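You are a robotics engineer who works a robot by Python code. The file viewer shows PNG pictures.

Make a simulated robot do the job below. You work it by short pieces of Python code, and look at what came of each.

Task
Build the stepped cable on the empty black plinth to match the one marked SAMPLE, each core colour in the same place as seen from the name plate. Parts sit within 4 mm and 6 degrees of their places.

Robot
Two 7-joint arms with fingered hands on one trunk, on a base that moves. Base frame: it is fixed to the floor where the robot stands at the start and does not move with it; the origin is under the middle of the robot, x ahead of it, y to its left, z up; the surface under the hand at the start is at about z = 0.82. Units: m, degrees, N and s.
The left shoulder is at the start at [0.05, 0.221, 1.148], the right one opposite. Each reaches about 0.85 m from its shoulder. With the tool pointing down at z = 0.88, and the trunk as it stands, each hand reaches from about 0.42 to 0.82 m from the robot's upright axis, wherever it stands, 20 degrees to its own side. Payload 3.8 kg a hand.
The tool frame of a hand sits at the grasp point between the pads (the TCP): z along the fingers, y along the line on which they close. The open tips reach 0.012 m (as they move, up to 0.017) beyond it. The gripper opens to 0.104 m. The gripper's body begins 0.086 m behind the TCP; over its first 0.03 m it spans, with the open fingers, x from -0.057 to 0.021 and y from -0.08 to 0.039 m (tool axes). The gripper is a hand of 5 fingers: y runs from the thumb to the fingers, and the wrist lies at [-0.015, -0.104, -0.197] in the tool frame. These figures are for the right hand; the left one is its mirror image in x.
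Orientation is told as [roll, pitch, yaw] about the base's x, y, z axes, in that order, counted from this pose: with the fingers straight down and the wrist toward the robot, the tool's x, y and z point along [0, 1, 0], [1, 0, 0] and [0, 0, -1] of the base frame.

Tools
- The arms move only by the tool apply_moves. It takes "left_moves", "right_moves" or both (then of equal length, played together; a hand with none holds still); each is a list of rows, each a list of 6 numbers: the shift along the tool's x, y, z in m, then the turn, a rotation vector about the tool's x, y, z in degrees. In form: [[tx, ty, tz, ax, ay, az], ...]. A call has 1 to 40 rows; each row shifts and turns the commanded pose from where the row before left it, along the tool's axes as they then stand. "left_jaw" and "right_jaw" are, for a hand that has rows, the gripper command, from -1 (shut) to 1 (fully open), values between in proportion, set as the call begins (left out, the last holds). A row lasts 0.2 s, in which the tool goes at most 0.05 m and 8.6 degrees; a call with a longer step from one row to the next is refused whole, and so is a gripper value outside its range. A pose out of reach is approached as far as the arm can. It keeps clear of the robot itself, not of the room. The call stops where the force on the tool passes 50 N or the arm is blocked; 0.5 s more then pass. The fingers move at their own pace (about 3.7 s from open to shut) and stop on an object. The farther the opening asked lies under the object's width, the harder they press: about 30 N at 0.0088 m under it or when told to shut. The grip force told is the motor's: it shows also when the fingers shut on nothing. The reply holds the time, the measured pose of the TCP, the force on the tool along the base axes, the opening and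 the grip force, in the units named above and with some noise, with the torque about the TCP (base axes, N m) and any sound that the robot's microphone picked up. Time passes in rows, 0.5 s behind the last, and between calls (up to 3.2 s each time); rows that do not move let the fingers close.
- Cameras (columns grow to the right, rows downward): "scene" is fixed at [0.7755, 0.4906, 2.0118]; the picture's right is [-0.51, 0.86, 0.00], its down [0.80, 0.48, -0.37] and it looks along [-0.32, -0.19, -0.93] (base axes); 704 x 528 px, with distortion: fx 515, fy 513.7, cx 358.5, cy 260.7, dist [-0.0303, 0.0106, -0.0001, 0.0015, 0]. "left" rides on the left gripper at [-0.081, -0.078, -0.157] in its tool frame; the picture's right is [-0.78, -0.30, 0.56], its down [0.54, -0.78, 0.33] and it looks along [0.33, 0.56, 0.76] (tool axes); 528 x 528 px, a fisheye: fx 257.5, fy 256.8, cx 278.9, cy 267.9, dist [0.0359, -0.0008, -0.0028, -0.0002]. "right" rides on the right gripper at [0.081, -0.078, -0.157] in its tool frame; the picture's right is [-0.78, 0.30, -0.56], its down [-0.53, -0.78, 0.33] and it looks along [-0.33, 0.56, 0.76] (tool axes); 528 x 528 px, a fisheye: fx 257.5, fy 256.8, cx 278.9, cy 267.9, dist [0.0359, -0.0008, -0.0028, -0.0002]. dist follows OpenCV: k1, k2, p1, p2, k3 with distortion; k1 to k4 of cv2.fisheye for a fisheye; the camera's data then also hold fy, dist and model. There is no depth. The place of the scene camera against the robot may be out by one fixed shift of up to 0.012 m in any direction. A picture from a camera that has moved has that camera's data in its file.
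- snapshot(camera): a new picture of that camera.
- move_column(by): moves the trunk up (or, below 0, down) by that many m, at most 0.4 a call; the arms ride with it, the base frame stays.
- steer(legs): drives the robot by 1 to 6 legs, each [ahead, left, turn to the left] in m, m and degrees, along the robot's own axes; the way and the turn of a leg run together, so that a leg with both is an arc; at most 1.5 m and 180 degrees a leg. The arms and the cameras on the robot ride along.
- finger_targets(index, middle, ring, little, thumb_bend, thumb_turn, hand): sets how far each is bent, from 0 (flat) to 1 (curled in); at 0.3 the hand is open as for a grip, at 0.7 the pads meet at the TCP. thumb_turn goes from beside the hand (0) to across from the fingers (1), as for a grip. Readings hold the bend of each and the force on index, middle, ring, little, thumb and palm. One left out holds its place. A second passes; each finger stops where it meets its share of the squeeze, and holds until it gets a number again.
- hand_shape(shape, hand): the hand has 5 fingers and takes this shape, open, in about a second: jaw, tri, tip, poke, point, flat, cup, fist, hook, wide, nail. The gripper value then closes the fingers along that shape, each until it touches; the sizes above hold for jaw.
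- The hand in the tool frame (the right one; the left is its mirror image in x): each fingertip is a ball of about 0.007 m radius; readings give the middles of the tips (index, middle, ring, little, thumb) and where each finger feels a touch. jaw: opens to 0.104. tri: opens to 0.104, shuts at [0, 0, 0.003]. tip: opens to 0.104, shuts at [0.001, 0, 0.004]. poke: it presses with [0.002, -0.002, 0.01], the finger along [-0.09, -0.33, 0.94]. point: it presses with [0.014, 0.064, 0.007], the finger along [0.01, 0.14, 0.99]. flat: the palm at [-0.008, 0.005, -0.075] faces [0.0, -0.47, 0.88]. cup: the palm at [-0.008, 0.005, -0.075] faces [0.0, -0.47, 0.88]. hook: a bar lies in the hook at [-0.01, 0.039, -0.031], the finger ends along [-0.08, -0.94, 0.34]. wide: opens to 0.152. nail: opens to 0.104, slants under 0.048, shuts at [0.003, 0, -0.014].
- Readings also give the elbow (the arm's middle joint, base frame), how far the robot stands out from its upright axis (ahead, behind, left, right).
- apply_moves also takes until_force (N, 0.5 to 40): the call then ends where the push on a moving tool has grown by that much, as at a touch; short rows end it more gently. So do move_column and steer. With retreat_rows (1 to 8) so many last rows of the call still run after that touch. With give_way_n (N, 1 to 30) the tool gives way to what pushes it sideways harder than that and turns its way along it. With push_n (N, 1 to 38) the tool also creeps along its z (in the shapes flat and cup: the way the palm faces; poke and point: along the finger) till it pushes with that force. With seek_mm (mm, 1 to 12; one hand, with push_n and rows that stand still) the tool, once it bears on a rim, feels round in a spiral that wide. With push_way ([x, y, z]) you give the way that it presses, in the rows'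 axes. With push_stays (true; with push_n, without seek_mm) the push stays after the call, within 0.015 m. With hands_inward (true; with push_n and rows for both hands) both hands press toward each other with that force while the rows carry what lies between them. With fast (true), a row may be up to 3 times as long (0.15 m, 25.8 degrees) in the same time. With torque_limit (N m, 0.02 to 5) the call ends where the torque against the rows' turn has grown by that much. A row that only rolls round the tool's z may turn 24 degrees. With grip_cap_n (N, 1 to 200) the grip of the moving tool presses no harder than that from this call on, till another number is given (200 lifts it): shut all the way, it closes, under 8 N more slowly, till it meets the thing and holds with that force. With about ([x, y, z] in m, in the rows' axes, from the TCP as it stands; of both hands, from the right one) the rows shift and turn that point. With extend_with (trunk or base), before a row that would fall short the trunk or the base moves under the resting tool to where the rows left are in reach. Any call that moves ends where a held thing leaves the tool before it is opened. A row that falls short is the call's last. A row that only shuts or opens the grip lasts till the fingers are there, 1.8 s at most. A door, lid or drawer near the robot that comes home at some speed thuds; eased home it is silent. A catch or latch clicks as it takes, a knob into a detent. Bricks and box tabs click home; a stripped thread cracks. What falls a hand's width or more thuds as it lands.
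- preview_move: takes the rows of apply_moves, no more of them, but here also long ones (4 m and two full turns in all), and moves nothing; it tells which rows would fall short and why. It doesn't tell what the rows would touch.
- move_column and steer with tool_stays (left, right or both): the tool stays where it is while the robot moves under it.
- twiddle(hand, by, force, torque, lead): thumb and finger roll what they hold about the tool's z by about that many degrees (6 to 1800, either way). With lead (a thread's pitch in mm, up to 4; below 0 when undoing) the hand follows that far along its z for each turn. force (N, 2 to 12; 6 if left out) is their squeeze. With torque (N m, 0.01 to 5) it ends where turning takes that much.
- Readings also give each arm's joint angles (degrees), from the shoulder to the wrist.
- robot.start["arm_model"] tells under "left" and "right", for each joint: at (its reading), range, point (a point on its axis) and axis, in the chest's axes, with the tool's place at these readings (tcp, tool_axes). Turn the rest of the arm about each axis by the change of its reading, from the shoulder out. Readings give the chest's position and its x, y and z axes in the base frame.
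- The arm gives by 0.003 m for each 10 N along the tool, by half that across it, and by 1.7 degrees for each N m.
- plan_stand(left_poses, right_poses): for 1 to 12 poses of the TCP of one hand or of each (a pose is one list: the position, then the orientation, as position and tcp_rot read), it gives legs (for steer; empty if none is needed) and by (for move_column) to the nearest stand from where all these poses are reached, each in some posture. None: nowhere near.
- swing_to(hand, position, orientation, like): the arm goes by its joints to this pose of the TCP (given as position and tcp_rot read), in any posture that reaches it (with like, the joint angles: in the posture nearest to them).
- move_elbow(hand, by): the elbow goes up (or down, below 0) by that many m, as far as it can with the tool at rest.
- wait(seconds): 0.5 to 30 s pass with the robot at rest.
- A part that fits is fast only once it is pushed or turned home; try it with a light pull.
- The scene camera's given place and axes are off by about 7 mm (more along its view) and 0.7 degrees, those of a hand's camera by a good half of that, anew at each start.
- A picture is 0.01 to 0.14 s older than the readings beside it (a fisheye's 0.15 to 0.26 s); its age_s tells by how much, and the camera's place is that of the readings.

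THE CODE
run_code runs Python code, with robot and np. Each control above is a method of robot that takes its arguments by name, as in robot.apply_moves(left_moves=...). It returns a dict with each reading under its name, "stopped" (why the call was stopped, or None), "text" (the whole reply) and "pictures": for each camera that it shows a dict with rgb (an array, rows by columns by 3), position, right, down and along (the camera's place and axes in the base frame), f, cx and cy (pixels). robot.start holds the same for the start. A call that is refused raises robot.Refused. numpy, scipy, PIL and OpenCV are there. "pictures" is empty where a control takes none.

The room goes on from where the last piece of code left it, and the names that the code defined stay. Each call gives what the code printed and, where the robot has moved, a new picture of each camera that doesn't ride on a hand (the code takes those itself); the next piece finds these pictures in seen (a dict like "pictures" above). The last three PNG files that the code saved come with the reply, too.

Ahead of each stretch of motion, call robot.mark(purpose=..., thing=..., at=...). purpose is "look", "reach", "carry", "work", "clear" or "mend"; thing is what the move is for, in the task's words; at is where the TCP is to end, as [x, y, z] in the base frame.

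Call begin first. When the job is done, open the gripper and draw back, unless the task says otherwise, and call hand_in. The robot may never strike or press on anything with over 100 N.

Request:
begin()

```text
The code runs in /workdir/runs/start0.
clock: 0.0
left_position: [0.3906, 0.4073, 1.1433]
left_tcp_rot: [0.0, 0.0, 0.0]
left_contact_force: [0.4, -0.2, 0.0]
left_ft_torque: [-0.03, 0.01, -0.03]
left_gripper_width: 0.1038
left_grip_force: 0.0
left_shape: jaw
left_bend: [0.3, 0.3, 0.3, 0.3, 0.3, 0.97]
left_finger forces: [0.0, 0.1, 0.1, 0.1, 0.0, 0.1]
left_fingertips: [[-0.0061, 0.0587, 0.0034], [0.0104, 0.0587, 0.0039], [0.0281, 0.06, -0.0007], [0.0426, 0.0572, -0.0191], [0.0007, -0.0589, 0.003]]
left_joint angles: [18.0, 75.6, 36.4, 119.2, 82.8, -103.6, 20.7]
left_elbow: [0.0879, 0.5099, 1.0965]
right_position: [0.4864, -0.031, 1.0887]
right_tcp_rot: [0.1, -0.1, 0.0]
right_contact_force: [-0.6, 0.5, 0.1]
right_ft_torque: [-0.01, 0.0, 0.01]
right_gripper_width: 0.1036
right_grip_force: 0.1
right_shape: jaw
right_bend: [0.3, 0.3, 0.3, 0.3, 0.3, 0.97]
right_finger forces: [0.1, 0.0, 0.0, 0.1, 0.1, 0.0]
right_fingertips: [[0.0062, 0.0575, 0.0031], [-0.0111, 0.059, 0.0036], [-0.0285, 0.0589, -0.0001], [-0.0431, 0.0562, -0.0188], [-0.0007, -0.0583, 0.0023]]
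right_joint angles: [98.3, 29.9, -66.5, 110.9, -118.7, 103.2, -109.0]
right_elbow: [0.3181, -0.3457, 1.1606]
trunk travel left (down, up): [-0.226, 0.231]
robot x, y, heading: [-0.0022, -0.001, -0.0]
stands out: [0.564, 0.316, 0.577, 0.41]
chest position: [0.0121, 0.0, 1.1526]
chest axes: [[0.9901, 0.0, -0.1402], [0.0, 1.0, -0.0001], [0.1402, 0.0001, 0.9901]]
at 0 s; pictures: scene
```

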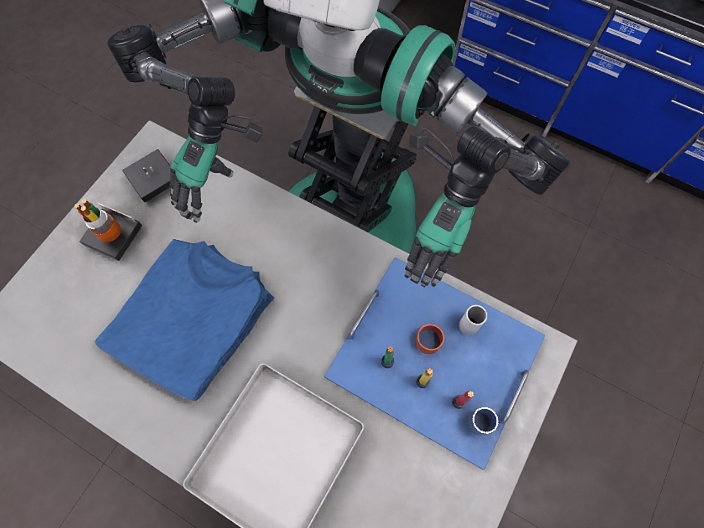

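```python
from PIL import Image
import cv2
print(robot.start.keys())
s=robot.snapshot(camera='scene'); 
print(s.keys())
P=s['pictures']['scene']
print({k:v for k,v in P.items() if k!='rgb'})
def crop(img,x0,y0,x1,y1,k,name):
    im=Image.fromarray(img[y0:y1,x0:x1]).resize(((x1-x0)*k,(y1-y0)*k),Image.BICUBIC); im.save(name)
acc=[robot.snapshot(camera='scene')['pictures']['scene']['rgb'].astype(float) for i in range(8)]
S0=np.mean(acc,0).astype(np.uint8)
crop(S0,60,135,200,275,7,'a.png')
crop(S0,320,250,560,480,4,'b.png')
L=robot.snapshot(camera='left')['pictures']['left'];R=robot.snapshot(camera='right')['pictures']['right']
Image.fromarray(np.hstack([L['rgb'],R['rgb']])).save('c.png')
print({k:v for k,v in L.items() if k!='rgb'})
print(robot.start['arm_model'])
```

```text
dict_keys(['stopped', 'text', 'clock', 'left_position', 'left_tcp_rot', 'left_contact_force', 'left_ft_torque', 'left_gripper_width', 'left_grip_force', 'left_shape', 'left_bend', 'left_finger forces', 'left_fingertips', 'left_joint angles', 'left_elbow', 'right_position', 'right_tcp_rot', 'right_contact_force', 'right_ft_torque', 'right_gripper_width', 'right_grip_force', 'right_shape', 'right_bend', 'right_finger forces', 'right_fingertips', 'right_joint angles', 'right_elbow', 'trunk travel left (down, up)', 'robot x, y, heading', 'stands out', 'chest position', 'chest axes', 'pictures', 'arm_model'])
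dict_keys(['stopped', 'text', 'taken', 'pictures'])
{'position': array([0.7755, 0.4906, 2.0118]), 'right': array([-0.5132,  0.8583,  0.    ]), 'down': array([ 0.796 ,  0.476 , -0.3739]), 'along': array([-0.3209, -0.1919, -0.9275]), 'f': 515.0, 'cx': 358.5, 'cy': 260.7, 'fy': 513.7, 'dist': array([-0.0303,  0.0106, -0.0001,  0.0015,  0.    ]), 'model': 'radial', 'age_s': 0.068}
{'position': array([0.3126, 0.3264, 1.3008]), 'right': array([-0.2964, -0.7766, -0.5558]), 'down': array([-0.7773,  0.5343, -0.3322]), 'along': array([ 0.555 ,  0.3335, -0.762 ]), 'f': 257.5, 'cx': 278.9, 'cy': 267.9, 'fy': 256.8, 'dist': array([ 0.0359, -0.0008, -0.0028, -0.0002]), 'model': 'fisheye', 'age_s': 0.216}
{'left': {'at': [17.99, 75.57, 36.37, 119.22, 82.76, -103.59, 20.71], 'range': [[-66.0, 170.0], [-23.0, 147.0], [-147.0, 147.0], [2.0, 144.0], [-164.0, 164.0], [-115.0, 115.0], [-172.0, 172.0]], 'point': [[0.0397, 0.152, 0.0002], [0.0397, 0.221, 0.0003], [0.0465, 0.3058, -0.0205], [0.0796, 0.5082, -0.0454], [0.14, 0.4992, 0.0449], [0.2461, 0.4225, 0.2255], [0.2851, 0.4225, 0.1866]], 'axis': [[0.0, -1.0, -0.0001], [0.951, 0.0, 0.3091], [-0.077, -0.9685, 0.2369], [0.805, -0.2006, -0.5584], [-0.4758, 0.3439, -0.8095], [-0.2501, -0.9353, -0.2503], [-0.7078, 0.0002, 0.7064]], 'slides': [False, False, False, False, False, False, False], 'tcp': [0.3772, 0.4075, 0.0448], 'tool_axes': [[0.0004, 1.0, 0.0], [0.9901, -0.0004, 0.1402], [0.1402, 0.0, -0.9901]]}, 'right': {'at': [98.33, 29.88, -66.53, 110.89, -118.72, 103.17, -108.99], 'range': [[-66.0, 170.0], [-23.0, 147.0], [-147.0, 147.0], [2.0, 144.0], [-164.0, 164.0], [-115.0, 115.0], [-172.0, 172.0]], 'point': [[0.0397, -0.1522, 0.0002], [0.0397, -0.2212, 0.0002], [0.1149, -0.2649, 0.0112], [0.3019, -0.3432, 0.0506], [0.3363, -0.2519, 0.0993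], [0.3503, -0.0466, 0.1853], [0.3892, -0.0466, 0.1464]], 'axis': [[0.0, -1.0, -0.0001], [0.1451, 0.0001, -0.9894], [0.8579, -0.4982, 0.1258], [-0.3294, -0.3455, 0.8787], [0.0625, 0.9206, 0.3854], [-0.6679, 0.3255, -0.6693], [0.7078, 0.0001, -0.7064]], 'slides': [False, False, False, False, False, False, False], 'tcp': [0.4813, -0.0316, 0.0046], 'tool_axes': [[0.0, 1.0, 0.0001], [0.9901, 0.0, 0.1402], [0.1402, 0.0001, -0.9901]]}}
at 0 s; pictures: a.png, b.png, c.png
```

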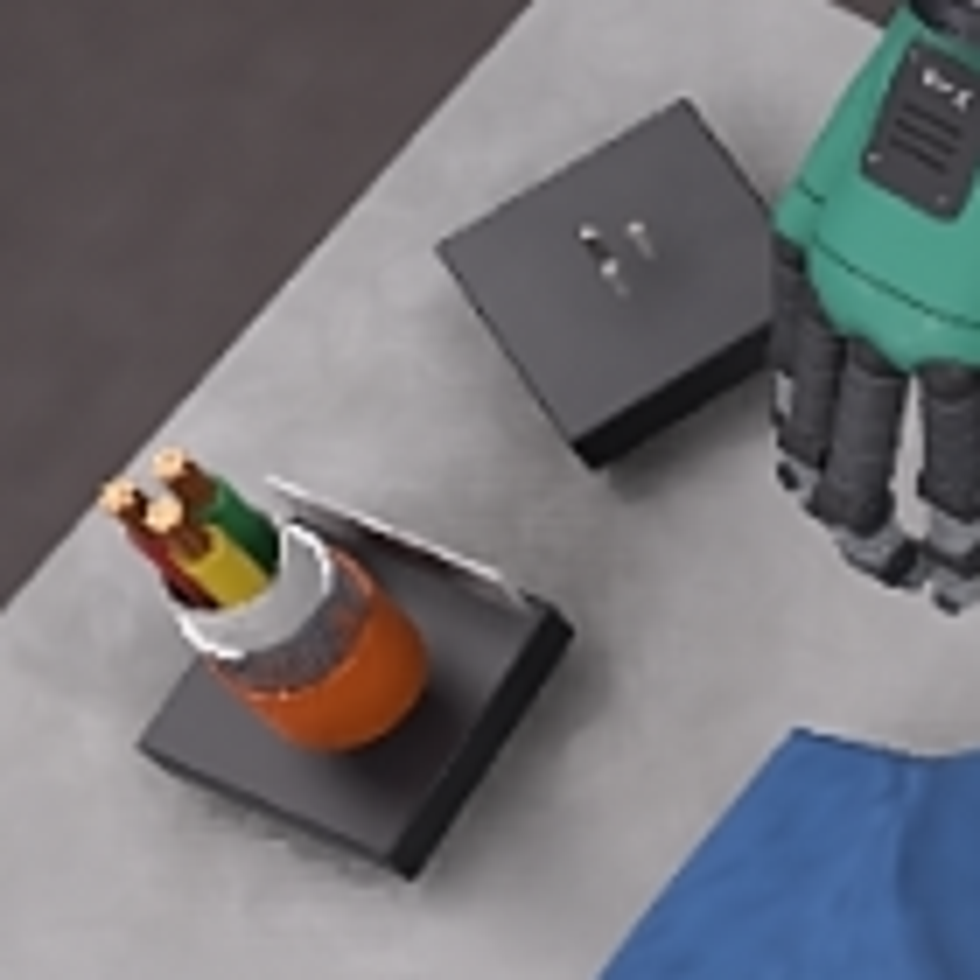

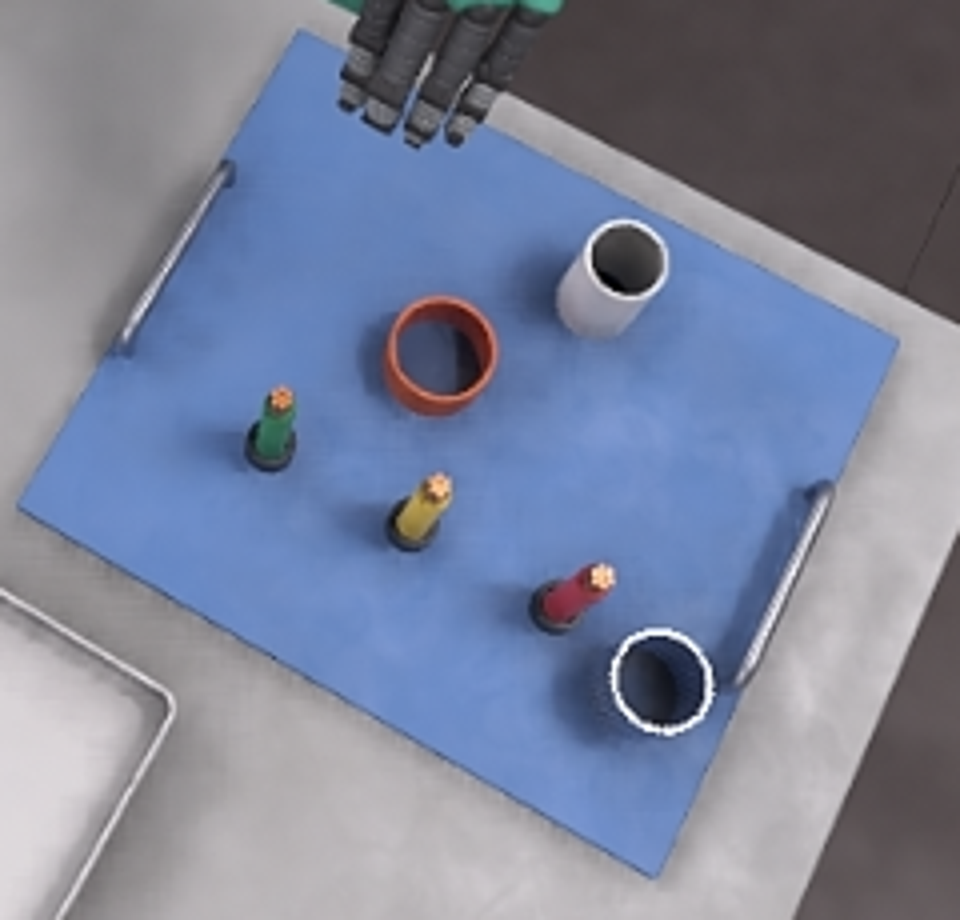

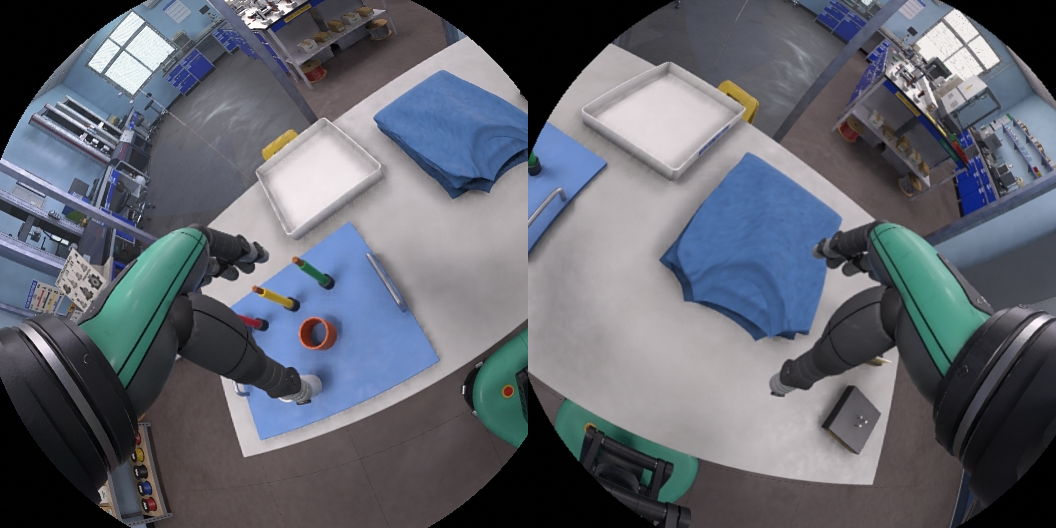

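```python
from scipy.spatial.transform import Rotation as Rot
def camR(P): return np.stack([P['right'],P['down'],P['along']],1)
def Kof(P): return np.array([[P['f'],0,P['cx']],[0,P['fy'],P['cy']],[0,0,1.]])
def ray(P,u,v):
    pt=np.array([[[u,v]]],float)
    if P['model']=='fisheye': n=cv2.fisheye.undistortPoints(pt,Kof(P),np.array(P['dist'],float))[0,0]
    else: n=cv2.undistortPoints(pt,Kof(P),np.array(P['dist'],float))[0,0]
    d=camR(P)@np.array([n[0],n[1],1.]); return d/np.linalg.norm(d)
def onz(P,u,v,z):
    d=ray(P,u,v); return P['position']+d*(z-P['position'][2])/d[2]
def proj(P,X):
    X=np.atleast_2d(np.array(X,float)); c=(X-P['position'])@camR(P)
    if P['model']=='fisheye':
        r=np.hypot(c[:,0],c[:,1]); th=np.arctan2(r,c[:,2]); k=P['dist']
        td=th*(1+k[0]*th**2+k[1]*th**4+k[2]*th**6+k[3]*th**8)
        return np.stack([P['f']*td*c[:,0]/r+P['cx'],P['fy']*td*c[:,1]/r+P['cy']],1)
    return cv2.projectPoints(c,np.zeros(3),np.zeros(3),Kof(P),np.array(P['dist'],float))[0][:,0]
def tri(obs):
    A=np.zeros((3,3));b=np.zeros(3)
    for P,u,v in obs:
        d=ray(P,u,v);M=np.eye(3)-np.outer(d,d);A+=M;b+=M@P['position']
    X=np.linalg.solve(A,b)
    return X,[np.round(proj(P,X)[0]-[u,v],1) for P,u,v in obs]
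def snap(cam,n=6):
    ps=[robot.snapshot(camera=cam)['pictures'][cam] for i in range(n)]
    P=dict(ps[-1]); P['rgb']=np.clip(np.mean([p['rgb'].astype(float) for p in ps],0)+.5,0,255).astype(np.uint8)
    for k in ['position','right','down','along']: P[k]=np.mean([p[k] for p in ps],0)
    return P
from PIL import ImageDraw
def zoom(P,x0,y0,x1,y1,k,name,gamma=1.0,pts=None,step=10):
    a=P['rgb'][y0:y1,x0:x1].astype(float)/255
    a=(255*a**gamma).astype(np.uint8)
    im=Image.fromarray(a).resize(((x1-x0)*k,(y1-y0)*k),Image.BICUBIC); d=ImageDraw.Draw(im)
    for x in range(-(-x0//step)*step,x1,step):
        X=(x-x0+.5)*k; d.line([X,0,X,8],fill=(255,255,0)); d.text((X+2,8),str(x),fill=(255,255,0))
    for y in range(-(-y0//step)*step,y1,step):
        Y=(y-y0+.5)*k; d.line([0,Y,8,Y],fill=(255,255,0)); d.text((10,Y-5),str(y),fill=(255,255,0))
    if pts is not None:
        for u,v in pts:
            X=(u-x0+.5)*k;Y=(v-y0+.5)*k; d.ellipse([X-1.2,Y-1.2,X+1.2,Y+1.2],fill=(255,0,255))
    if name: im.save(name)
    return im
S0=snap('scene',12);L0=snap('left',12);R0=snap('right',12)
np.set_printoptions(precision=4,suppress=True)
def A(x,y): return (60+x/7-.5,135+y/7-.5)
def B(x,y): return (320+x/4-.5,250+y/4-.5)
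for n,p in dict(g=(270,447),y=(412,527),r=(556,607),o=(436,365),w=(598,300),a=(640,690),t1=(300,30),t2=(900,342),t3=(655,878),t4=(18,507)).items(): print(n,onz(S0,*B(*p),0.83))
for p in [(438,247),(686,99),(572,442),(138,745),(392,856),(553,603)]: print(onz(S0,*A(*p),0.85))
for p in [(150,121),(577,341),(0,290)]: print(onz(S0,*p,0.82))
zoom(L0,220,230,380,420,5,'a.png');zoom(R0,275,340,385,470,8,'b.png',0.6)
```

```text
g [0.5472 0.4302 0.83  ]
y [0.5455 0.5217 0.83  ]
r [0.5434 0.6118 0.83  ]
o [0.456  0.4895 0.83  ]
w [0.3725 0.5532 0.83  ]
a [0.5597 0.6719 0.83  ]
t1 [0.3123 0.3177 0.83  ]
t2 [0.3046 0.7169 0.83  ]
t3 [0.643  0.7215 0.83  ]
t4 [0.6505 0.3244 0.83  ]
[ 0.4716 -0.4197  0.85  ]
[ 0.3716 -0.3807  0.85  ]
[ 0.5104 -0.3209  0.85  ]
[ 0.6858 -0.3758  0.85  ]
[ 0.6715 -0.2683  0.85  ]
[ 0.5653 -0.2837  0.85  ]
[ 0.2996 -0.4815  0.82  ]
[0.2746 0.7908 0.82  ]
[ 0.8862 -0.478   0.82  ]
at 0 s; pictures: a.png, b.png
```

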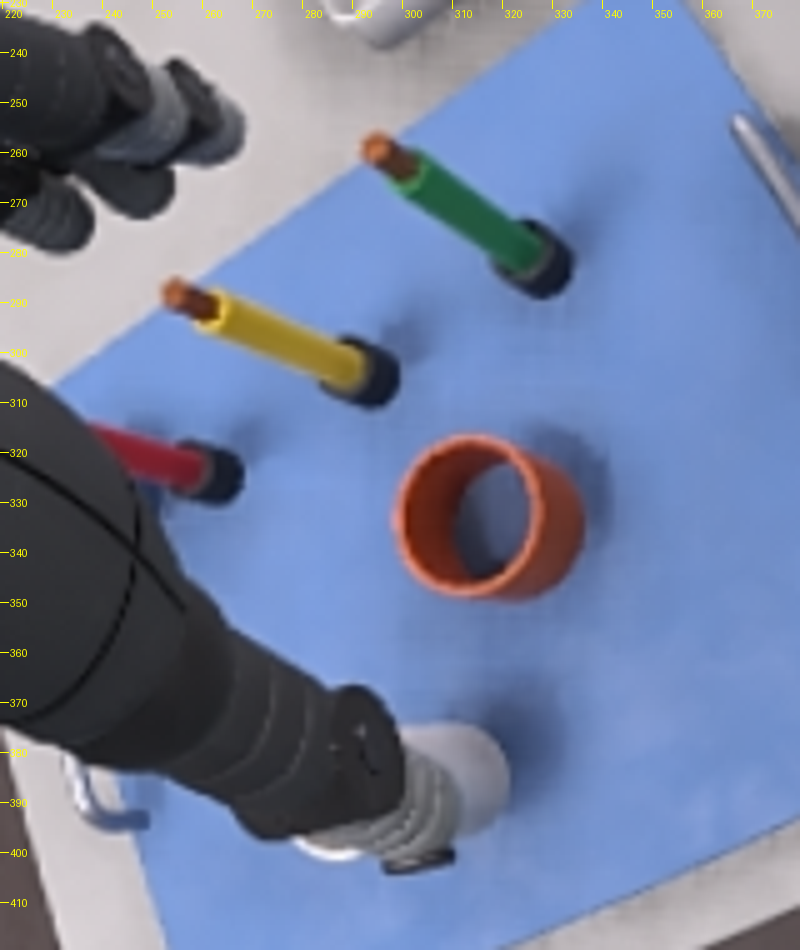

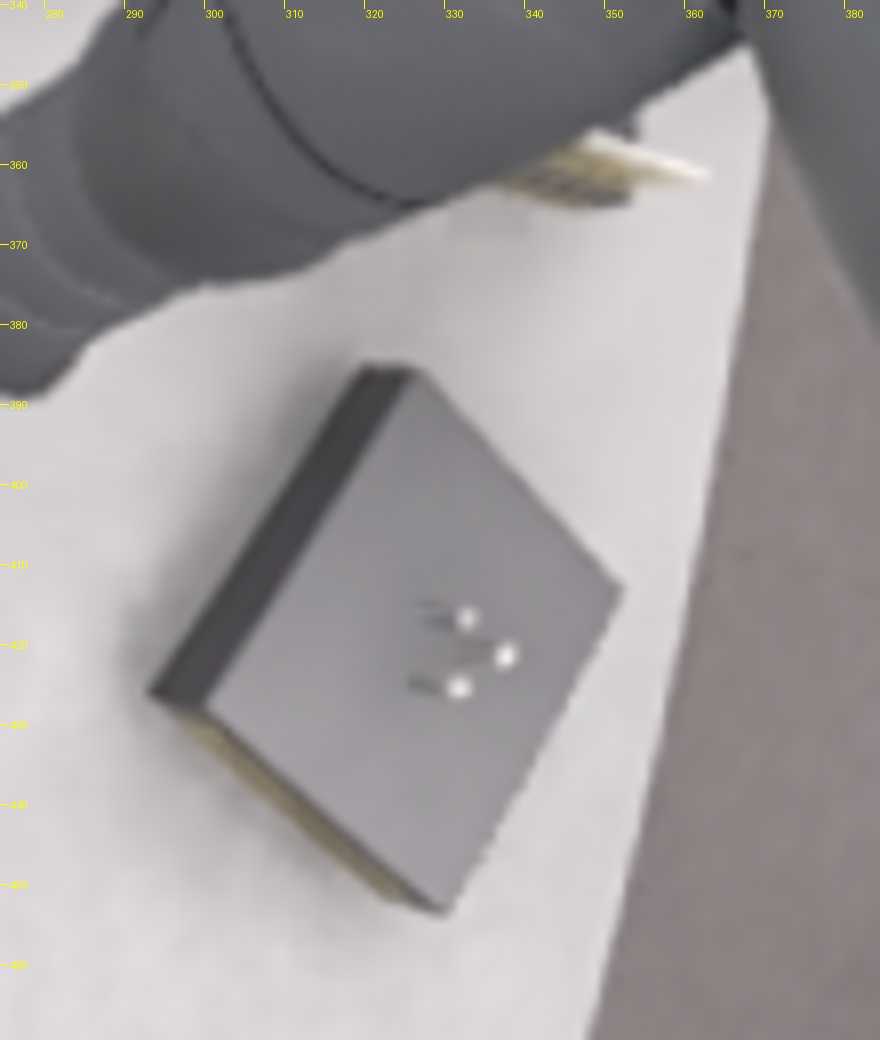

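```python
print('g top',tri([(S0,*B(281,399)),(L0,295,259.3)]))
print('y top',tri([(S0,*B(439,486)),(L0,254.8,288.5)]))
print('o top',tri([(S0,*B(443,349)),(L0,313.2,332.6)]))
print('pl c1',tri([(S0,*A(438,247)),(R0,352.5,413)]))
print('pl c2',tri([(S0,*A(686,99)),(R0,330.2,453.7)]))
print('pl c3',tri([(S0,*A(572,442)),(R0,326.3,385.3)]))
print('pl c3b',tri([(S0,*A(595,470)),(R0,319.5,385.2)]))
print('pinA',tri([(S0,*A(589,232)),(R0,337.7,421.3)]))
print('pinB',tri([(S0,*A(636,230)),(R0,331.8,425.4)]))
print('pinC',tri([(S0,*A(609,268)),(R0,332.9,416.7)]))
print('table',tri([(S0,150,121),(R0,345,485)]),tri([(S0,577,341),(L0,245,457)]))
for z in [0.95,0.96,0.97]:
  print(z,[onz(S0,*A(*p),z) for p in [(168,464),(120,494),(164,512)]])
zoom(S0,70,190,150,270,12,'a.png',0.7);zoom(S0,375,295,505,440,7,'b.png',0.8)
def pose(p,yaw,pitch=0): return list(p)+[0,pitch,yaw]
for yw in [-30,-50,-70,-90]:
    print(yw,robot.plan_stand(left_poses=[pose([0.44,-0.35,0.95],yw),pose([0.44,-0.35,1.08],yw),pose([0.44,-0.35,0.88],yw),pose([0.56,0.67,0.88],30),pose([0.545,0.61,0.95],20),pose([0.3725,0.553,0.9],20)])['text'])
```

```text
g top (array([0.549 , 0.434 , 0.9728]), [array([2. , 0.3]), array([ 1.6, -2. ])])
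y top (array([0.5462, 0.5232, 0.9725]), [array([ 1.9, -0.1]), array([ 1.3, -1.8])])
o top (array([0.4574, 0.4909, 0.8786]), [array([ 1.3, -0.1]), array([ 0.9, -1.3])])
pl c1 (array([ 0.4798, -0.3998,  0.8686]), [array([0.7, 1.8]), array([1.7, 1.5])])
pl c2 (array([ 0.3848, -0.3564,  0.8754]), [array([0.5, 2.1]), array([1.7, 2. ])])
pl c3 (array([ 0.5162, -0.3041,  0.8681]), [array([0.8, 1.2]), array([1.5, 0.9])])
pl c3b (array([ 0.5162, -0.303 ,  0.849 ]), [array([0.7, 1. ]), array([1.3, 0.8])])
pinA (array([ 0.4512, -0.3414,  0.8868]), [array([0.8, 1.9]), array([1.9, 1.7])])
pinB (array([ 0.4407, -0.3288,  0.8854]), [array([0.7, 1.6]), array([1.7, 1.5])])
pinC (array([ 0.4578, -0.3279,  0.8837]), [array([0.7, 1.7]), array([1.8, 1.5])])
table (array([ 0.318 , -0.4492,  0.8557]), [array([-0.1,  1.6]), array([0.8, 1.7])]) (array([0.2698, 0.7935, 0.8133]), [array([ 0.7, -0.5]), array([ 0.3, -0.8])])
0.95 [array([ 0.6101, -0.3642,  0.95  ]), array([ 0.6271, -0.3704,  0.95  ]), array([ 0.6245, -0.3528,  0.95  ])]
0.96 [array([ 0.6116, -0.3561,  0.96  ]), array([ 0.6285, -0.3623,  0.96  ]), array([ 0.6259, -0.3449,  0.96  ])]
0.97 [array([ 0.6132, -0.3481,  0.97  ]), array([ 0.6299, -0.3542,  0.97  ]), array([ 0.6274, -0.3369,  0.97  ])]
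-30 legs: [[0.075, 0.075, 0.0], [0.0, 0.0, -60.0]]
by: 0.0
-50 legs: [[0.075, 0.15, 0.0], [0.0, 0.0, -60.0]]
by: 0.0
-70 legs: [[0.075, 0.15, 0.0], [0.0, 0.0, -60.0]]
by: 0.0
-90 legs: [[0.075, 0.075, 0.0], [0.0, 0.0, -60.0]]
by: 0.0
at 0 s; pictures: scene, a.png, b.png
```

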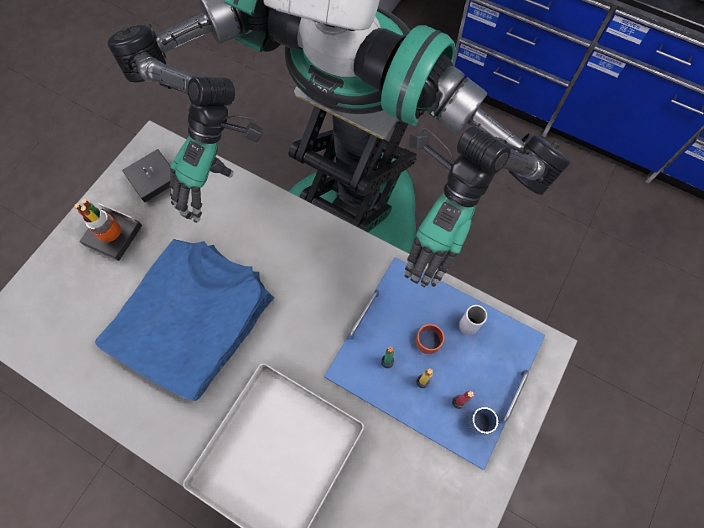

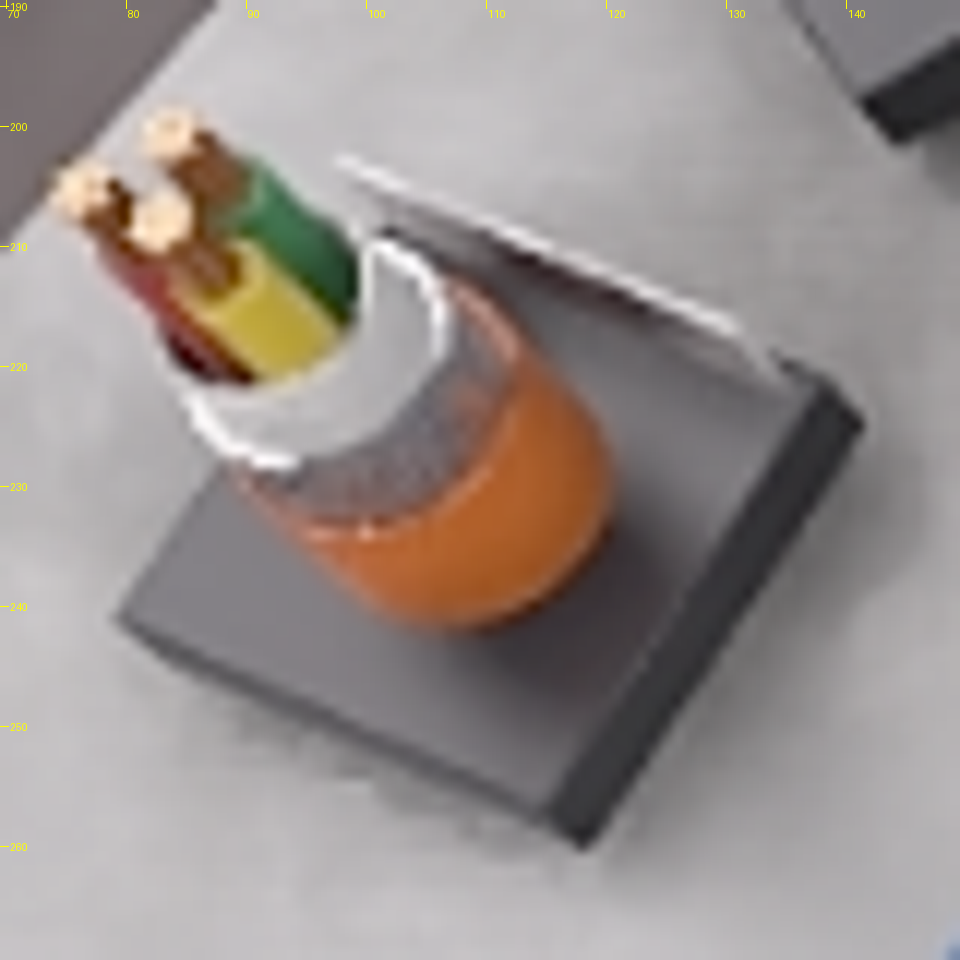

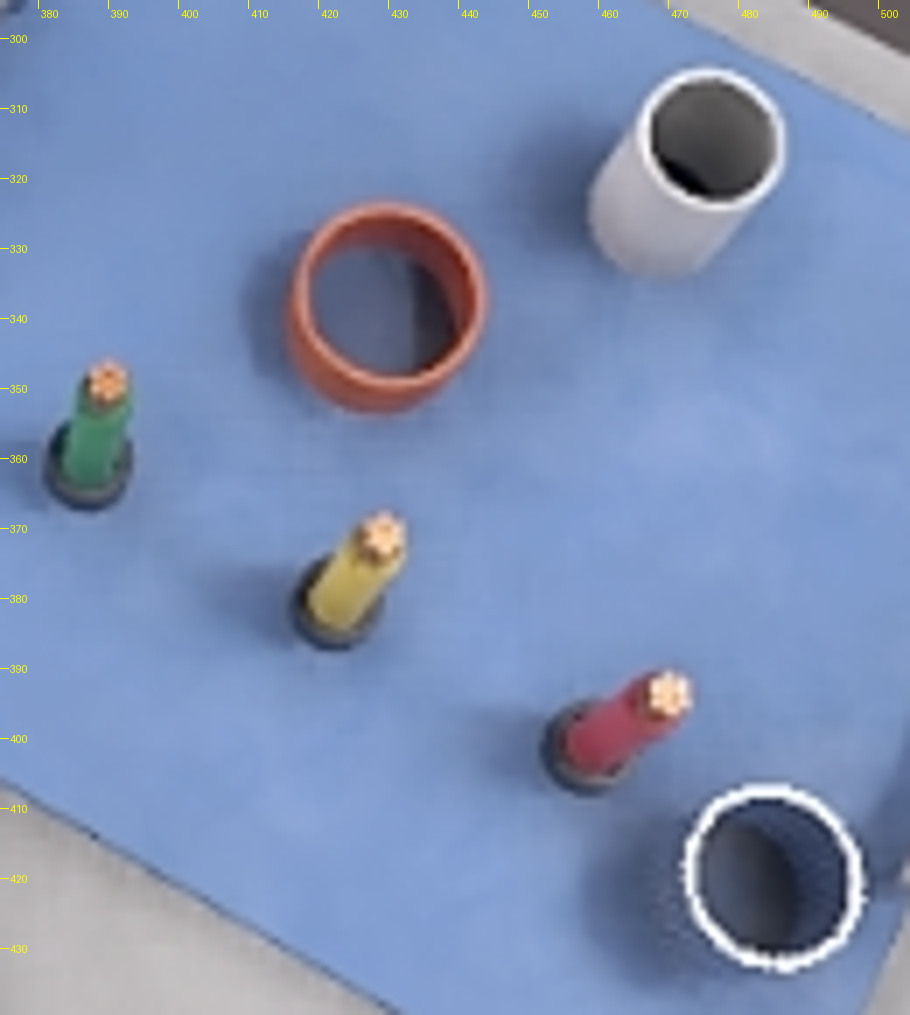

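```python
from scipy.optimize import least_squares
AM=robot.start['arm_model']
R00=np.array([[0,1,0],[1,0,0],[0,0,-1.]]).T
def Rof(rpy): return Rot.from_euler('xyz',rpy,degrees=True).as_matrix()@R00
def rpyof(R): return Rot.from_matrix(R@R00.T).as_euler('xyz',degrees=True)
def rod(a,t):
    K=np.array([[0,-a[2],a[1]],[a[2],0,-a[0]],[-a[1],a[0],0]]); return np.eye(3)+np.sin(t)*K+(1-np.cos(t))*K@K
def fk(h,q):
    m=AM[h];R=np.eye(3);t=np.zeros(3);pts=[]
    for i in range(7):
        a=np.array(m['axis'][i]);a=a/np.linalg.norm(a);p=np.array(m['point'][i]);pts.append(R@p+t)
        Ri=rod(a,np.radians(q[i]-m['at'][i])); t=t+R@(p-Ri@p);R=R@Ri
    return R@np.array(m['tcp'])+t,R@np.array(m['tool_axes']).T,np.array(pts)
C0=np.array(robot.start['chest position']);CR0=np.array(robot.start['chest axes']).T
p,R,_=fk('left',AM['left']['at']);print(C0+CR0@p,rpyof(CR0@R))
def ik(h,pos,R,stand=(0,0,0),q0=None,C=None,CR=None,w=0.002):
    if C is None:
        Rz=Rot.from_euler('z',stand[2],degrees=True).as_matrix();C=Rz@C0+[stand[0],stand[1],0];CR=Rz@CR0
    pt=CR.T@(np.array(pos)-C);Rt=CR.T@R
    rg=np.array(AM[h]['range']);q0=np.array(AM[h]['at'] if q0 is None else q0,float)
    mid=rg.mean(1);hw=(rg[:,1]-rg[:,0])/2
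    def f(q):
        p,Rr,_=fk(h,q);return np.r_[p-pt,0.2*Rot.from_matrix(Rr@Rt.T).as_rotvec(),w*((q-mid)/hw)**3]
    r=least_squares(f,np.clip(q0,rg[:,0]+3.1,rg[:,1]-3.1),bounds=(rg[:,0]+3,rg[:,1]-3),x_scale=50,max_nfev=60)
    return r.x,np.linalg.norm(r.fun[:6]),(fk(h,r.x)[2]@CR.T+C)
for st in [(0,0,0),(0,0,-25),(0.04,0.03,-30),(0.05,0.08,-45)]:
    print('stand',st)
    for nm,p,yw in [('pl',[0.44,-0.35,0.98],-50),('pl',[0.44,-0.35,0.98],-75),('plhi',[0.44,-0.35,1.09],-60),('red',[0.545,0.61,0.96],30),('redhi',[0.545,0.61,1.06],30),('arm',[0.56,0.67,0.885],45),('wh',[0.3725,0.553,0.915],30)]:
        q,e,pts=ik('left',p,Rof([0,0,yw]),st); print(' ',nm,yw,np.round(q),round(e,4),pts[3])
```

```text
[0.3918 0.4075 1.144 ] [-0.0073 -0.     -0.0224]
stand (0, 0, 0)
  pl -50 [102. -20. -90.  64.  70. -56.  41.] 0.0221 [0.3151 0.0933 1.1648]
  pl -75 [102. -20. -90.  57.  91. -50.   3.] 0.0196 [0.3151 0.0933 1.1633]
  plhi -60 [119. -20. -90.  58.  97. -55.  22.] 0.0236 [0.2985 0.0933 1.2408]
  red 30 [ 46.  72. -20.  75.  57. -70.  22.] 0.0 [0.1344 0.4958 1.0858]
  redhi 30 [ 92.  77. -63.  71.  68. -75.  22.] 0.0 [0.1435 0.4997 1.1511]
  arm 45 [ 50.  57. -15.  55.  37. -66.  25.] 0.0 [0.1816 0.4631 1.0444]
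  wh 30 [-23.  48.  51. 118.  48. -81.  21.] 0.0 [-0.023   0.4537  0.9846]
stand (0, 0, -25)
  pl -50 [ 99.   8. -86.  83.  61. -71.  54.] 0.0 [0.4114 0.067  1.1536]
  pl -75 [ 94.  11. -79.  80.  72. -64.  20.] 0.0 [0.4161 0.0806 1.1304]
  plhi -60 [110.   8. -82.  77.  78. -72.  37.] 0.0 [0.404  0.069  1.2137]
  red 30 [-19.  53.  74.  85.  43. -84.   5.] 0.0 [0.1896 0.4313 1.0065]
  redhi 30 [-20.  64.  82.  81.  46. -94.   5.] 0.0 [0.2167 0.4471 1.057 ]
  arm 45 [ -7.  53.  65.  68.  30. -73.  11.] 0.0 [0.2202 0.4173 0.9965]
  wh 30 [-32.  19.  89. 120.  50. -87.   2.] 0.0 [0.0376 0.3614 0.9418]
stand (0.04, 0.03, -30)
  pl -50 [101.   8. -88.  86.  60. -73.  62.] 0.0 [0.4553 0.0609 1.1622]
  pl -75 [ 95.  12. -81.  85.  68. -65.  29.] 0.0 [0.4641 0.0792 1.1343]
  plhi -60 [112.   9. -84.  80.  77. -74.  45.] 0.0 [0.4482 0.0671 1.2213]
  red 30 [-27.  41.  87.  98.  44. -89.   5.] 0.0 [0.2034 0.4371 0.9806]
  redhi 30 [ -31.   53.   97.   94.   48. -100.    6.] 0.0 [0.2336 0.4624 1.0311]
  arm 45 [-15.  41.  80.  84.  27. -80.   8.] 0.0 [0.2375 0.416  0.9581]
  wh 30 [-34.   6.  98. 127.  55. -88.  -2.] 0.0 [0.0536 0.3437 0.937 ]
stand (0.05, 0.08, -45)
  pl -50 [101.  20. -89.  90.  59. -77.  68.] 0.0 [0.4942 0.0498 1.1646]
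  pl -75 [ 94.  25. -80.  89.  65. -68.  37.] 0.0 [0.506  0.0714 1.1318]
  plhi -60 [112.  20. -85.  85.  74. -77.  52.] 0.0 [0.489  0.058  1.2198]
  red 30 [-36.  24. 105. 105.  47. -91.   3.] 0.0 [0.2159 0.4313 0.9687]
  redhi 30 [ -45.   34.  116.  102.   53. -101.    6.] 0.0 [0.2407 0.4658 1.023 ]
  arm 45 [-25.  26. 101.  92.  28. -83.   6.] 0.0 [0.2535 0.4086 0.9412]
  wh 30 [-28.  -9. 118. 130.  57. -93. -10.] 0.0 [0.0973 0.3142 0.9194]
at 0 s; pictures: none, as the robot has not moved
```

```python
print('knee',onz(S0,297,150,0.7),onz(S0,362,188,0.7))
for hd in [-20,-25,-30]:
    st=(0,0,hd);print('stand',st)
    for nm,p,yw in [('pl',[0.44,-0.35,0.98],8),('pl',[0.44,-0.35,0.98],-52),('pl',[0.44,-0.35,0.98],-118),('plhi',[0.44,-0.35,1.1],-60),('pllo',[0.44,-0.35,0.9],-60)]:
        q,e,pts=ik('left',p,Rof([0,0,yw]),st); print(' ',nm,yw,np.round(q),round(e,4),pts[3])
pin0=np.array([0.44,-0.35,0.86])
camt=np.array([0.081,-0.078,-0.157]);RC_r=Rof(robot.start['right_tcp_rot']).T@camR(R0)
res=[]
for az in [-115,-100,-88]:
  for yaw in [10,25,40,55]:
    for pitch in [0,-20,-40]:
      for roll in [0,-20]:
        cam=pin0+[0.17*np.cos(np.radians(az)),0.17*np.sin(np.radians(az)),0.17]
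        R=Rof([roll,pitch,yaw]);tcp=cam-R@camt
        Pc=dict(R0);Pc['position']=cam;M=R@RC_r;Pc['right'],Pc['down'],Pc['along']=M.T
        uv=proj(Pc,[pin0,pin0+[0,0,0.14],pin0+[0,0,0.2]])
        if uv[:2].min()<30 or np.linalg.norm(uv[:2]-[279,268],axis=1).max()>260: continue
        q,e,pts=ik('right',tcp,R,(0,0,-25))
        if e<0.001: print(az,[roll,pitch,yaw],tcp,np.round(uv).ravel(),np.round(q),pts[3])
```

```text
knee [ 0.1073 -0.1252  0.7   ] [0.1199 0.1104 0.7   ]
stand (0, 0, -20)
  pl 8 [103. -20. -91.  54.  59. -97.  99.] 0.0004 [ 0.3275 -0.0199  1.1715]
  pl -52 [ 99.   2. -86.  77.  63. -68.  48.] 0.0 [0.3916 0.0699 1.1523]
  pl -118 [ 94.  -6. -74.  47. 103. -73. -48.] 0.0 [0.3727 0.035  1.1344]
  plhi -60 [112.   0. -82.  70.  81. -71.  33.] 0.0 [0.3801 0.0679 1.2218]
  pllo -60 [ 86.   3. -83.  76.  55. -62.  38.] 0.0 [0.388  0.0769 1.0877]
stand (0, 0, -25)
  pl 8 [109. -13. -99.  61.  70. -95. 105.] 0.0 [ 0.3489 -0.0213  1.1978]
  pl -52 [ 98.   9. -85.  83.  62. -70.  51.] 0.0 [0.4122 0.0689 1.1513]
  pl -118 [ 92.   3. -73.  57. 100. -73. -43.] 0.0 [0.3996 0.0437 1.1244]
  plhi -60 [111.   8. -82.  76.  79. -72.  36.] 0.0 [0.4021 0.0679 1.2194]
  pllo -60 [ 85.  10. -82.  82.  53. -64.  41.] 0.0 [0.4078 0.0769 1.0834]
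stand (0, 0, -30)
  pl 8 [ 112.   -6. -103.   68.   74.  -95.  110.] 0.0 [ 0.3695 -0.024   1.2116]
  pl -52 [ 98.  16. -86.  89.  61. -72.  55.] 0.0 [0.4314 0.0669 1.1514]
  pl -118 [ 90.  12. -71.  65.  98. -72. -38.] 0.0 [0.4224 0.0488 1.1159]
  plhi -60 [111.  15. -82.  82.  78. -74.  40.] 0.0 [0.4222 0.0669 1.2179]
  pllo -60 [ 84.  17. -81.  88.  51. -66.  44.] 0.0 [0.4264 0.0759 1.0807]
-115 [0, -20, 40] [ 0.5175 -0.4845  0.9091] [104. 226. 173.  66. 235. -18.] [ 110.   31. -144.   46. -161.  -57.  -99.] [ 0.1298 -0.4549  1.1753]
-115 [0, -40, 40] [ 0.5433 -0.4628  0.9599] [ 53. 306. 120. 142. 179.  58.] [ 104.   35. -131.   46. -152.  -60. -108.] [ 0.1182 -0.4649  1.1527]
-115 [-20, -20, 55] [ 0.54   -0.4849  0.9441] [ 87. 185. 211.  59. 299.   3.] [ 114.   33. -142.   52. -161.  -51. -118.] [ 0.12   -0.4587  1.1963]
-115 [0, -40, 55] [ 0.5267 -0.4189  0.9599] [101. 324. 179. 177. 236. 101.] [ 101.   29. -131.   36. -154.  -76. -108.] [ 0.1451 -0.4442  1.1409]
at 0 s; pictures: none, as the robot has not moved
```

```python
from scipy.spatial.transform import Slerp
st=(0,0,-25);Rz=Rot.from_euler('z',-25,degrees=True).as_matrix()
pr0=Rz@np.array(robot.start['right_position']);Rr0=Rz@Rof([0,0,0])
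def track(h,p0,R0_,p1,R1,st,q0=None,n=8):
    q=np.array(AM[h]['at']) if q0 is None else q0;sl=Slerp([0,1],Rot.from_matrix([R0_,R1]));em=0;qs=[]
    for t in np.linspace(0,1,n+1)[1:]:
        q,e,pts=ik(h,p0+(p1-p0)*t,sl(t).as_matrix(),st,q,w=0.001);em=max(em,e);qs.append(q)
    return np.array(qs),em,pts
import time;t0=time.time()
for az in [-135,-120,-105]:
  for yaw in [0,15,30,45]:
    for pitch in [-15,-35]:
      for roll in [0,-25]:
        cam=pin0+[0.17*np.cos(np.radians(az)),0.17*np.sin(np.radians(az)),0.17]
        R=Rof([roll,pitch,yaw]);tcp=cam-R@camt
        Pc=dict(R0);Pc['position']=cam;M=R@RC_r;Pc['right'],Pc['down'],Pc['along']=M.T
        uv=proj(Pc,[pin0,pin0+[0,0,0.14],pin0+[0,0,0.2],[0.565,-0.34,0.83]])
        if uv[:2].min()<25 or np.linalg.norm(uv[:2]-[279,268],axis=1).max()>275: continue
        qs,e,pts=track('right',pr0,Rr0,tcp,R,st,n=4)
        print(az,[roll,pitch,yaw],tcp,np.round(uv).ravel(),np.round(qs[-1]),round(e,4),pts[3])
print(time.time()-t0)
```

```text
-135 [0, -15, 15] [ 0.4528 -0.5184  0.8985] [101. 202. 164.  37. 226. -50. 173. 181.] [ 127.   57. -144.   96.  -94.    5. -169.] 0.0427 [ 0.0036 -0.5045  1.21  ]
-135 [0, -35, 15] [ 0.4895 -0.5086  0.9461] [ 49. 281. 112. 112. 172.  25. 121. 259.] [ 117.   58. -134.   83. -149.  -22. -115.] 0.0 [ 0.0089 -0.5081  1.1838]
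-135 [0, -15, 30] [ 0.4607 -0.4824  0.8985] [148. 217. 230.  70. 293.  -8. 221. 210.] [ 126.   54. -144.   99. -102.    1. -169.] 0.069 [ 0.0146 -0.502   1.2115]
-135 [0, -35, 30] [ 0.4936 -0.4634  0.9461] [ 98. 297. 173. 146. 232.  68. 171. 287.] [ 116.   51. -135.   76. -155.  -37. -111.] 0.0166 [ 0.0404 -0.4996  1.187 ]
-135 [0, -15, 45] [ 0.4591 -0.4455  0.8985] [191. 240. 288. 111. 354.  41. 262. 246.] [ 114.   41. -144.   66. -161.  -51. -108.] 0.0441 [ 0.0864 -0.4804  1.1891]
-135 [-25, -15, 45] [ 0.4917 -0.496   0.9458] [115. 175. 255.  74. 348.  32. 185. 198.] [ 125.   49. -144.   82. -161.  -24. -127.] 0.02 [ 0.0398 -0.4932  1.2194]
-135 [0, -35, 45] [ 0.4859 -0.4186  0.9461] [143. 320. 230. 184. 288. 111. 216. 320.] [ 114.   45. -136.   70. -158.  -52. -111.] 0.0391 [ 0.0685 -0.4892  1.1868]
-135 [-25, -35, 45] [ 0.5076 -0.48    0.9862] [ 47. 249. 172. 127. 255.  74. 121. 263.] [ 119.   55. -132.   81. -154.  -30. -130.] 0.0001 [ 0.0207 -0.5041  1.1936]
-120 [0, -15, 30] [ 0.4959 -0.5094  0.8985] [101. 202. 164.  37. 226. -50. 190. 198.] [ 112.   38. -144.   56. -161.  -45.  -99.] 0.031 [ 0.099  -0.4746  1.1822]
-120 [0, -35, 30] [ 0.5288 -0.4904  0.9461] [ 49. 281. 112. 112. 172.  25. 139. 276.] [ 110.   42. -134.   59. -153.  -45. -108.] 0.0248 [ 0.0842 -0.4836  1.1736]
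-120 [0, -15, 45] [ 0.4943 -0.4725  0.8985] [148. 217. 230.  70. 293.  -8. 234. 229.] [ 108.   31. -144.   46. -161.  -61. -103.] 0.0529 [ 0.1294 -0.4561  1.1672]
-120 [0, -35, 45] [ 0.5211 -0.4456  0.9461] [ 98. 297. 173. 146. 232.  68. 185. 305.] [ 107.   36. -134.   51. -156.  -61. -108.] 0.0475 [ 0.112  -0.4683  1.1662]
-105 [0, -15, 45] [ 0.5353 -0.4895  0.8985] [101. 202. 164.  37. 226. -50. 202. 218.] [  92.   15. -144.    5. -161.  -77.  -93.] 0.0601 [ 0.1841 -0.3951  1.0931]
-105 [0, -35, 45] [ 0.5621 -0.4626  0.9461] [ 49. 281. 112. 112. 172.  25. 153. 296.] [  93.   19. -130.   11. -156.  -76.  -99.] 0.0543 [ 0.1774 -0.406   1.1011]
3.1831412315368652
at 0 s; pictures: none, as the robot has not moved
```

```python
def rows_between(poses):
    out=[]
    for (p0,Ra),(p1,Rb) in zip(poses[:-1],poses[1:]):
        out.append([float(v) for v in np.r_[Ra.T@(p1-p0),Rot.from_matrix(Ra.T@Rb).as_rotvec(degrees=True)]])
    return out
pr=np.array(robot.start['right_position']);Rr=Rof(robot.start['right_tcp_rot'])
for tcp,rpy in [([0.5288,-0.4904,0.9461],[0,-35,30]),([0.51,-0.50,0.925],[0,-25,33]),([0.5211,-0.4456,0.9461],[0,-35,45]),([0.4959,-0.5094,0.8985],[0,-15,30])]:
    t=Rz.T@np.array(tcp);R=Rz.T@Rof(rpy)
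    rows=rows_between([(pr,Rr),(np.r_[t[:2],1.07],R),(t,R)])
    print(rpy,robot.preview_move(right_moves=rows)['text'])
    for q0 in [[100,35,-130,50,25,50,70],[30,30,-30,60,-60,50,0],[0,60,30,60,-120,50,30],[60,30,-90,60,-30,50,60]]:
        q,e,pts=ik('right',tcp,Rof(rpy),st,q0);print('   ',np.round(q),round(e,4),pts[3])
```

```text
[0, -35, 30] right hand would fall short: row 1, 2 (row 1: joint 7 at its end (1 is at the shoulder); short by 0.099 m and 23.0 degrees; another posture of the arm reaches the last pose; with extend_with the robot looks for a place from which the rows are in reach)
right fingertips at the last pose, as now bent (base frame): [[0.711, -0.178, 0.978], [0.726, -0.186, 0.978], [0.739, -0.198, 0.981], [0.744, -0.217, 0.996], [0.661, -0.26, 0.912]]
    [ 80.  48. -76.  59. -30.  46. 100.] 0.0 [ 0.0573 -0.4899  1.0866]
    [ 77.  48. -71.  59. -35.  47. 102.] 0.0 [ 0.0571 -0.4881  1.079 ]
    [ 71.  46. -59.  59. -45.  49. 106.] 0.0 [ 0.0579 -0.4826  1.0612]
    [ 77.  48. -71.  59. -35.  47. 102.] 0.0 [ 0.0571 -0.4881  1.079 ]
[0, -25, 33] right hand would fall short: row 1, 2 (row 1: joint 7 at its end (1 is at the shoulder); short by 0.109 m and 25.0 degrees; another posture of the arm reaches the last pose; with extend_with the robot looks for a place from which the rows are in reach)
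right fingertips at the last pose, as now bent (base frame): [[0.698, -0.19, 0.948], [0.714, -0.197, 0.948], [0.727, -0.208, 0.951], [0.735, -0.224, 0.968], [0.647, -0.283, 0.9]]
    [ 80.  47. -73.  56. -45.  53. 108.] 0.0 [ 0.0644 -0.4872  1.0876]
    [ 80.  47. -73.  56. -45.  53. 108.] 0.0 [ 0.0644 -0.4872  1.0876]
    [ 73.  44. -57.  56. -58.  57. 112.] 0.0 [ 0.0661 -0.4801  1.0641]
    [ 80.  47. -73.  56. -45.  53. 108.] 0.0 [ 0.0644 -0.4872  1.0876]
[0, -35, 45] right hand would fall short: row 1, 2 (row 1: joint 7 at its end (1 is at the shoulder); short by 0.099 m and 33.0 degrees; another posture of the arm reaches the last pose; with extend_with the robot looks for a place from which the rows are in reach)
right fingertips at the last pose, as now bent (base frame): [[0.673, -0.136, 0.978], [0.69, -0.141, 0.978], [0.705, -0.148, 0.981], [0.715, -0.165, 0.996], [0.646, -0.229, 0.912]]
    [ 79.  41. -70.  51. -34.  62.  95.] 0.0 [ 0.0871 -0.474   1.0775]
    [ 79.  41. -70.  51. -34.  62.  95.] 0.0 [ 0.0871 -0.4739  1.0775]
    [ 78.  41. -68.  51. -35.  63.  96.] 0.0 [ 0.0871 -0.4733  1.0752]
    [ 79.  41. -70.  51. -34.  62.  95.] 0.0 [ 0.0871 -0.4739  1.0775]
[0, -15, 30] right hand would fall short: row 1, 2 (row 1: joint 7 at its end (1 is at the shoulder); short by 0.108 m and 21.0 degrees; another posture of the arm reaches the last pose; with extend_with the robot looks for a place from which the rows are in reach)
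right fingertips at the last pose, as now bent (base frame): [[0.694, -0.203, 0.912], [0.708, -0.212, 0.911], [0.722, -0.222, 0.915], [0.73, -0.236, 0.933], [0.634, -0.299, 0.883]]
    [ 85.  48. -82.  59. -51.  51. 117.] 0.0 [ 0.0632 -0.4905  1.1019]
    [ 82.  47. -77.  59. -55.  52. 118.] 0.0 [ 0.0627 -0.4893  1.0939]
    [ 82.  47. -77.  59. -55.  52. 118.] 0.0 [ 0.0627 -0.4893  1.0939]
    [ 82.  47. -77.  59. -55.  52. 118.] 0.0 [ 0.0627 -0.4893  1.0939]
at 0 s; pictures: scene
```

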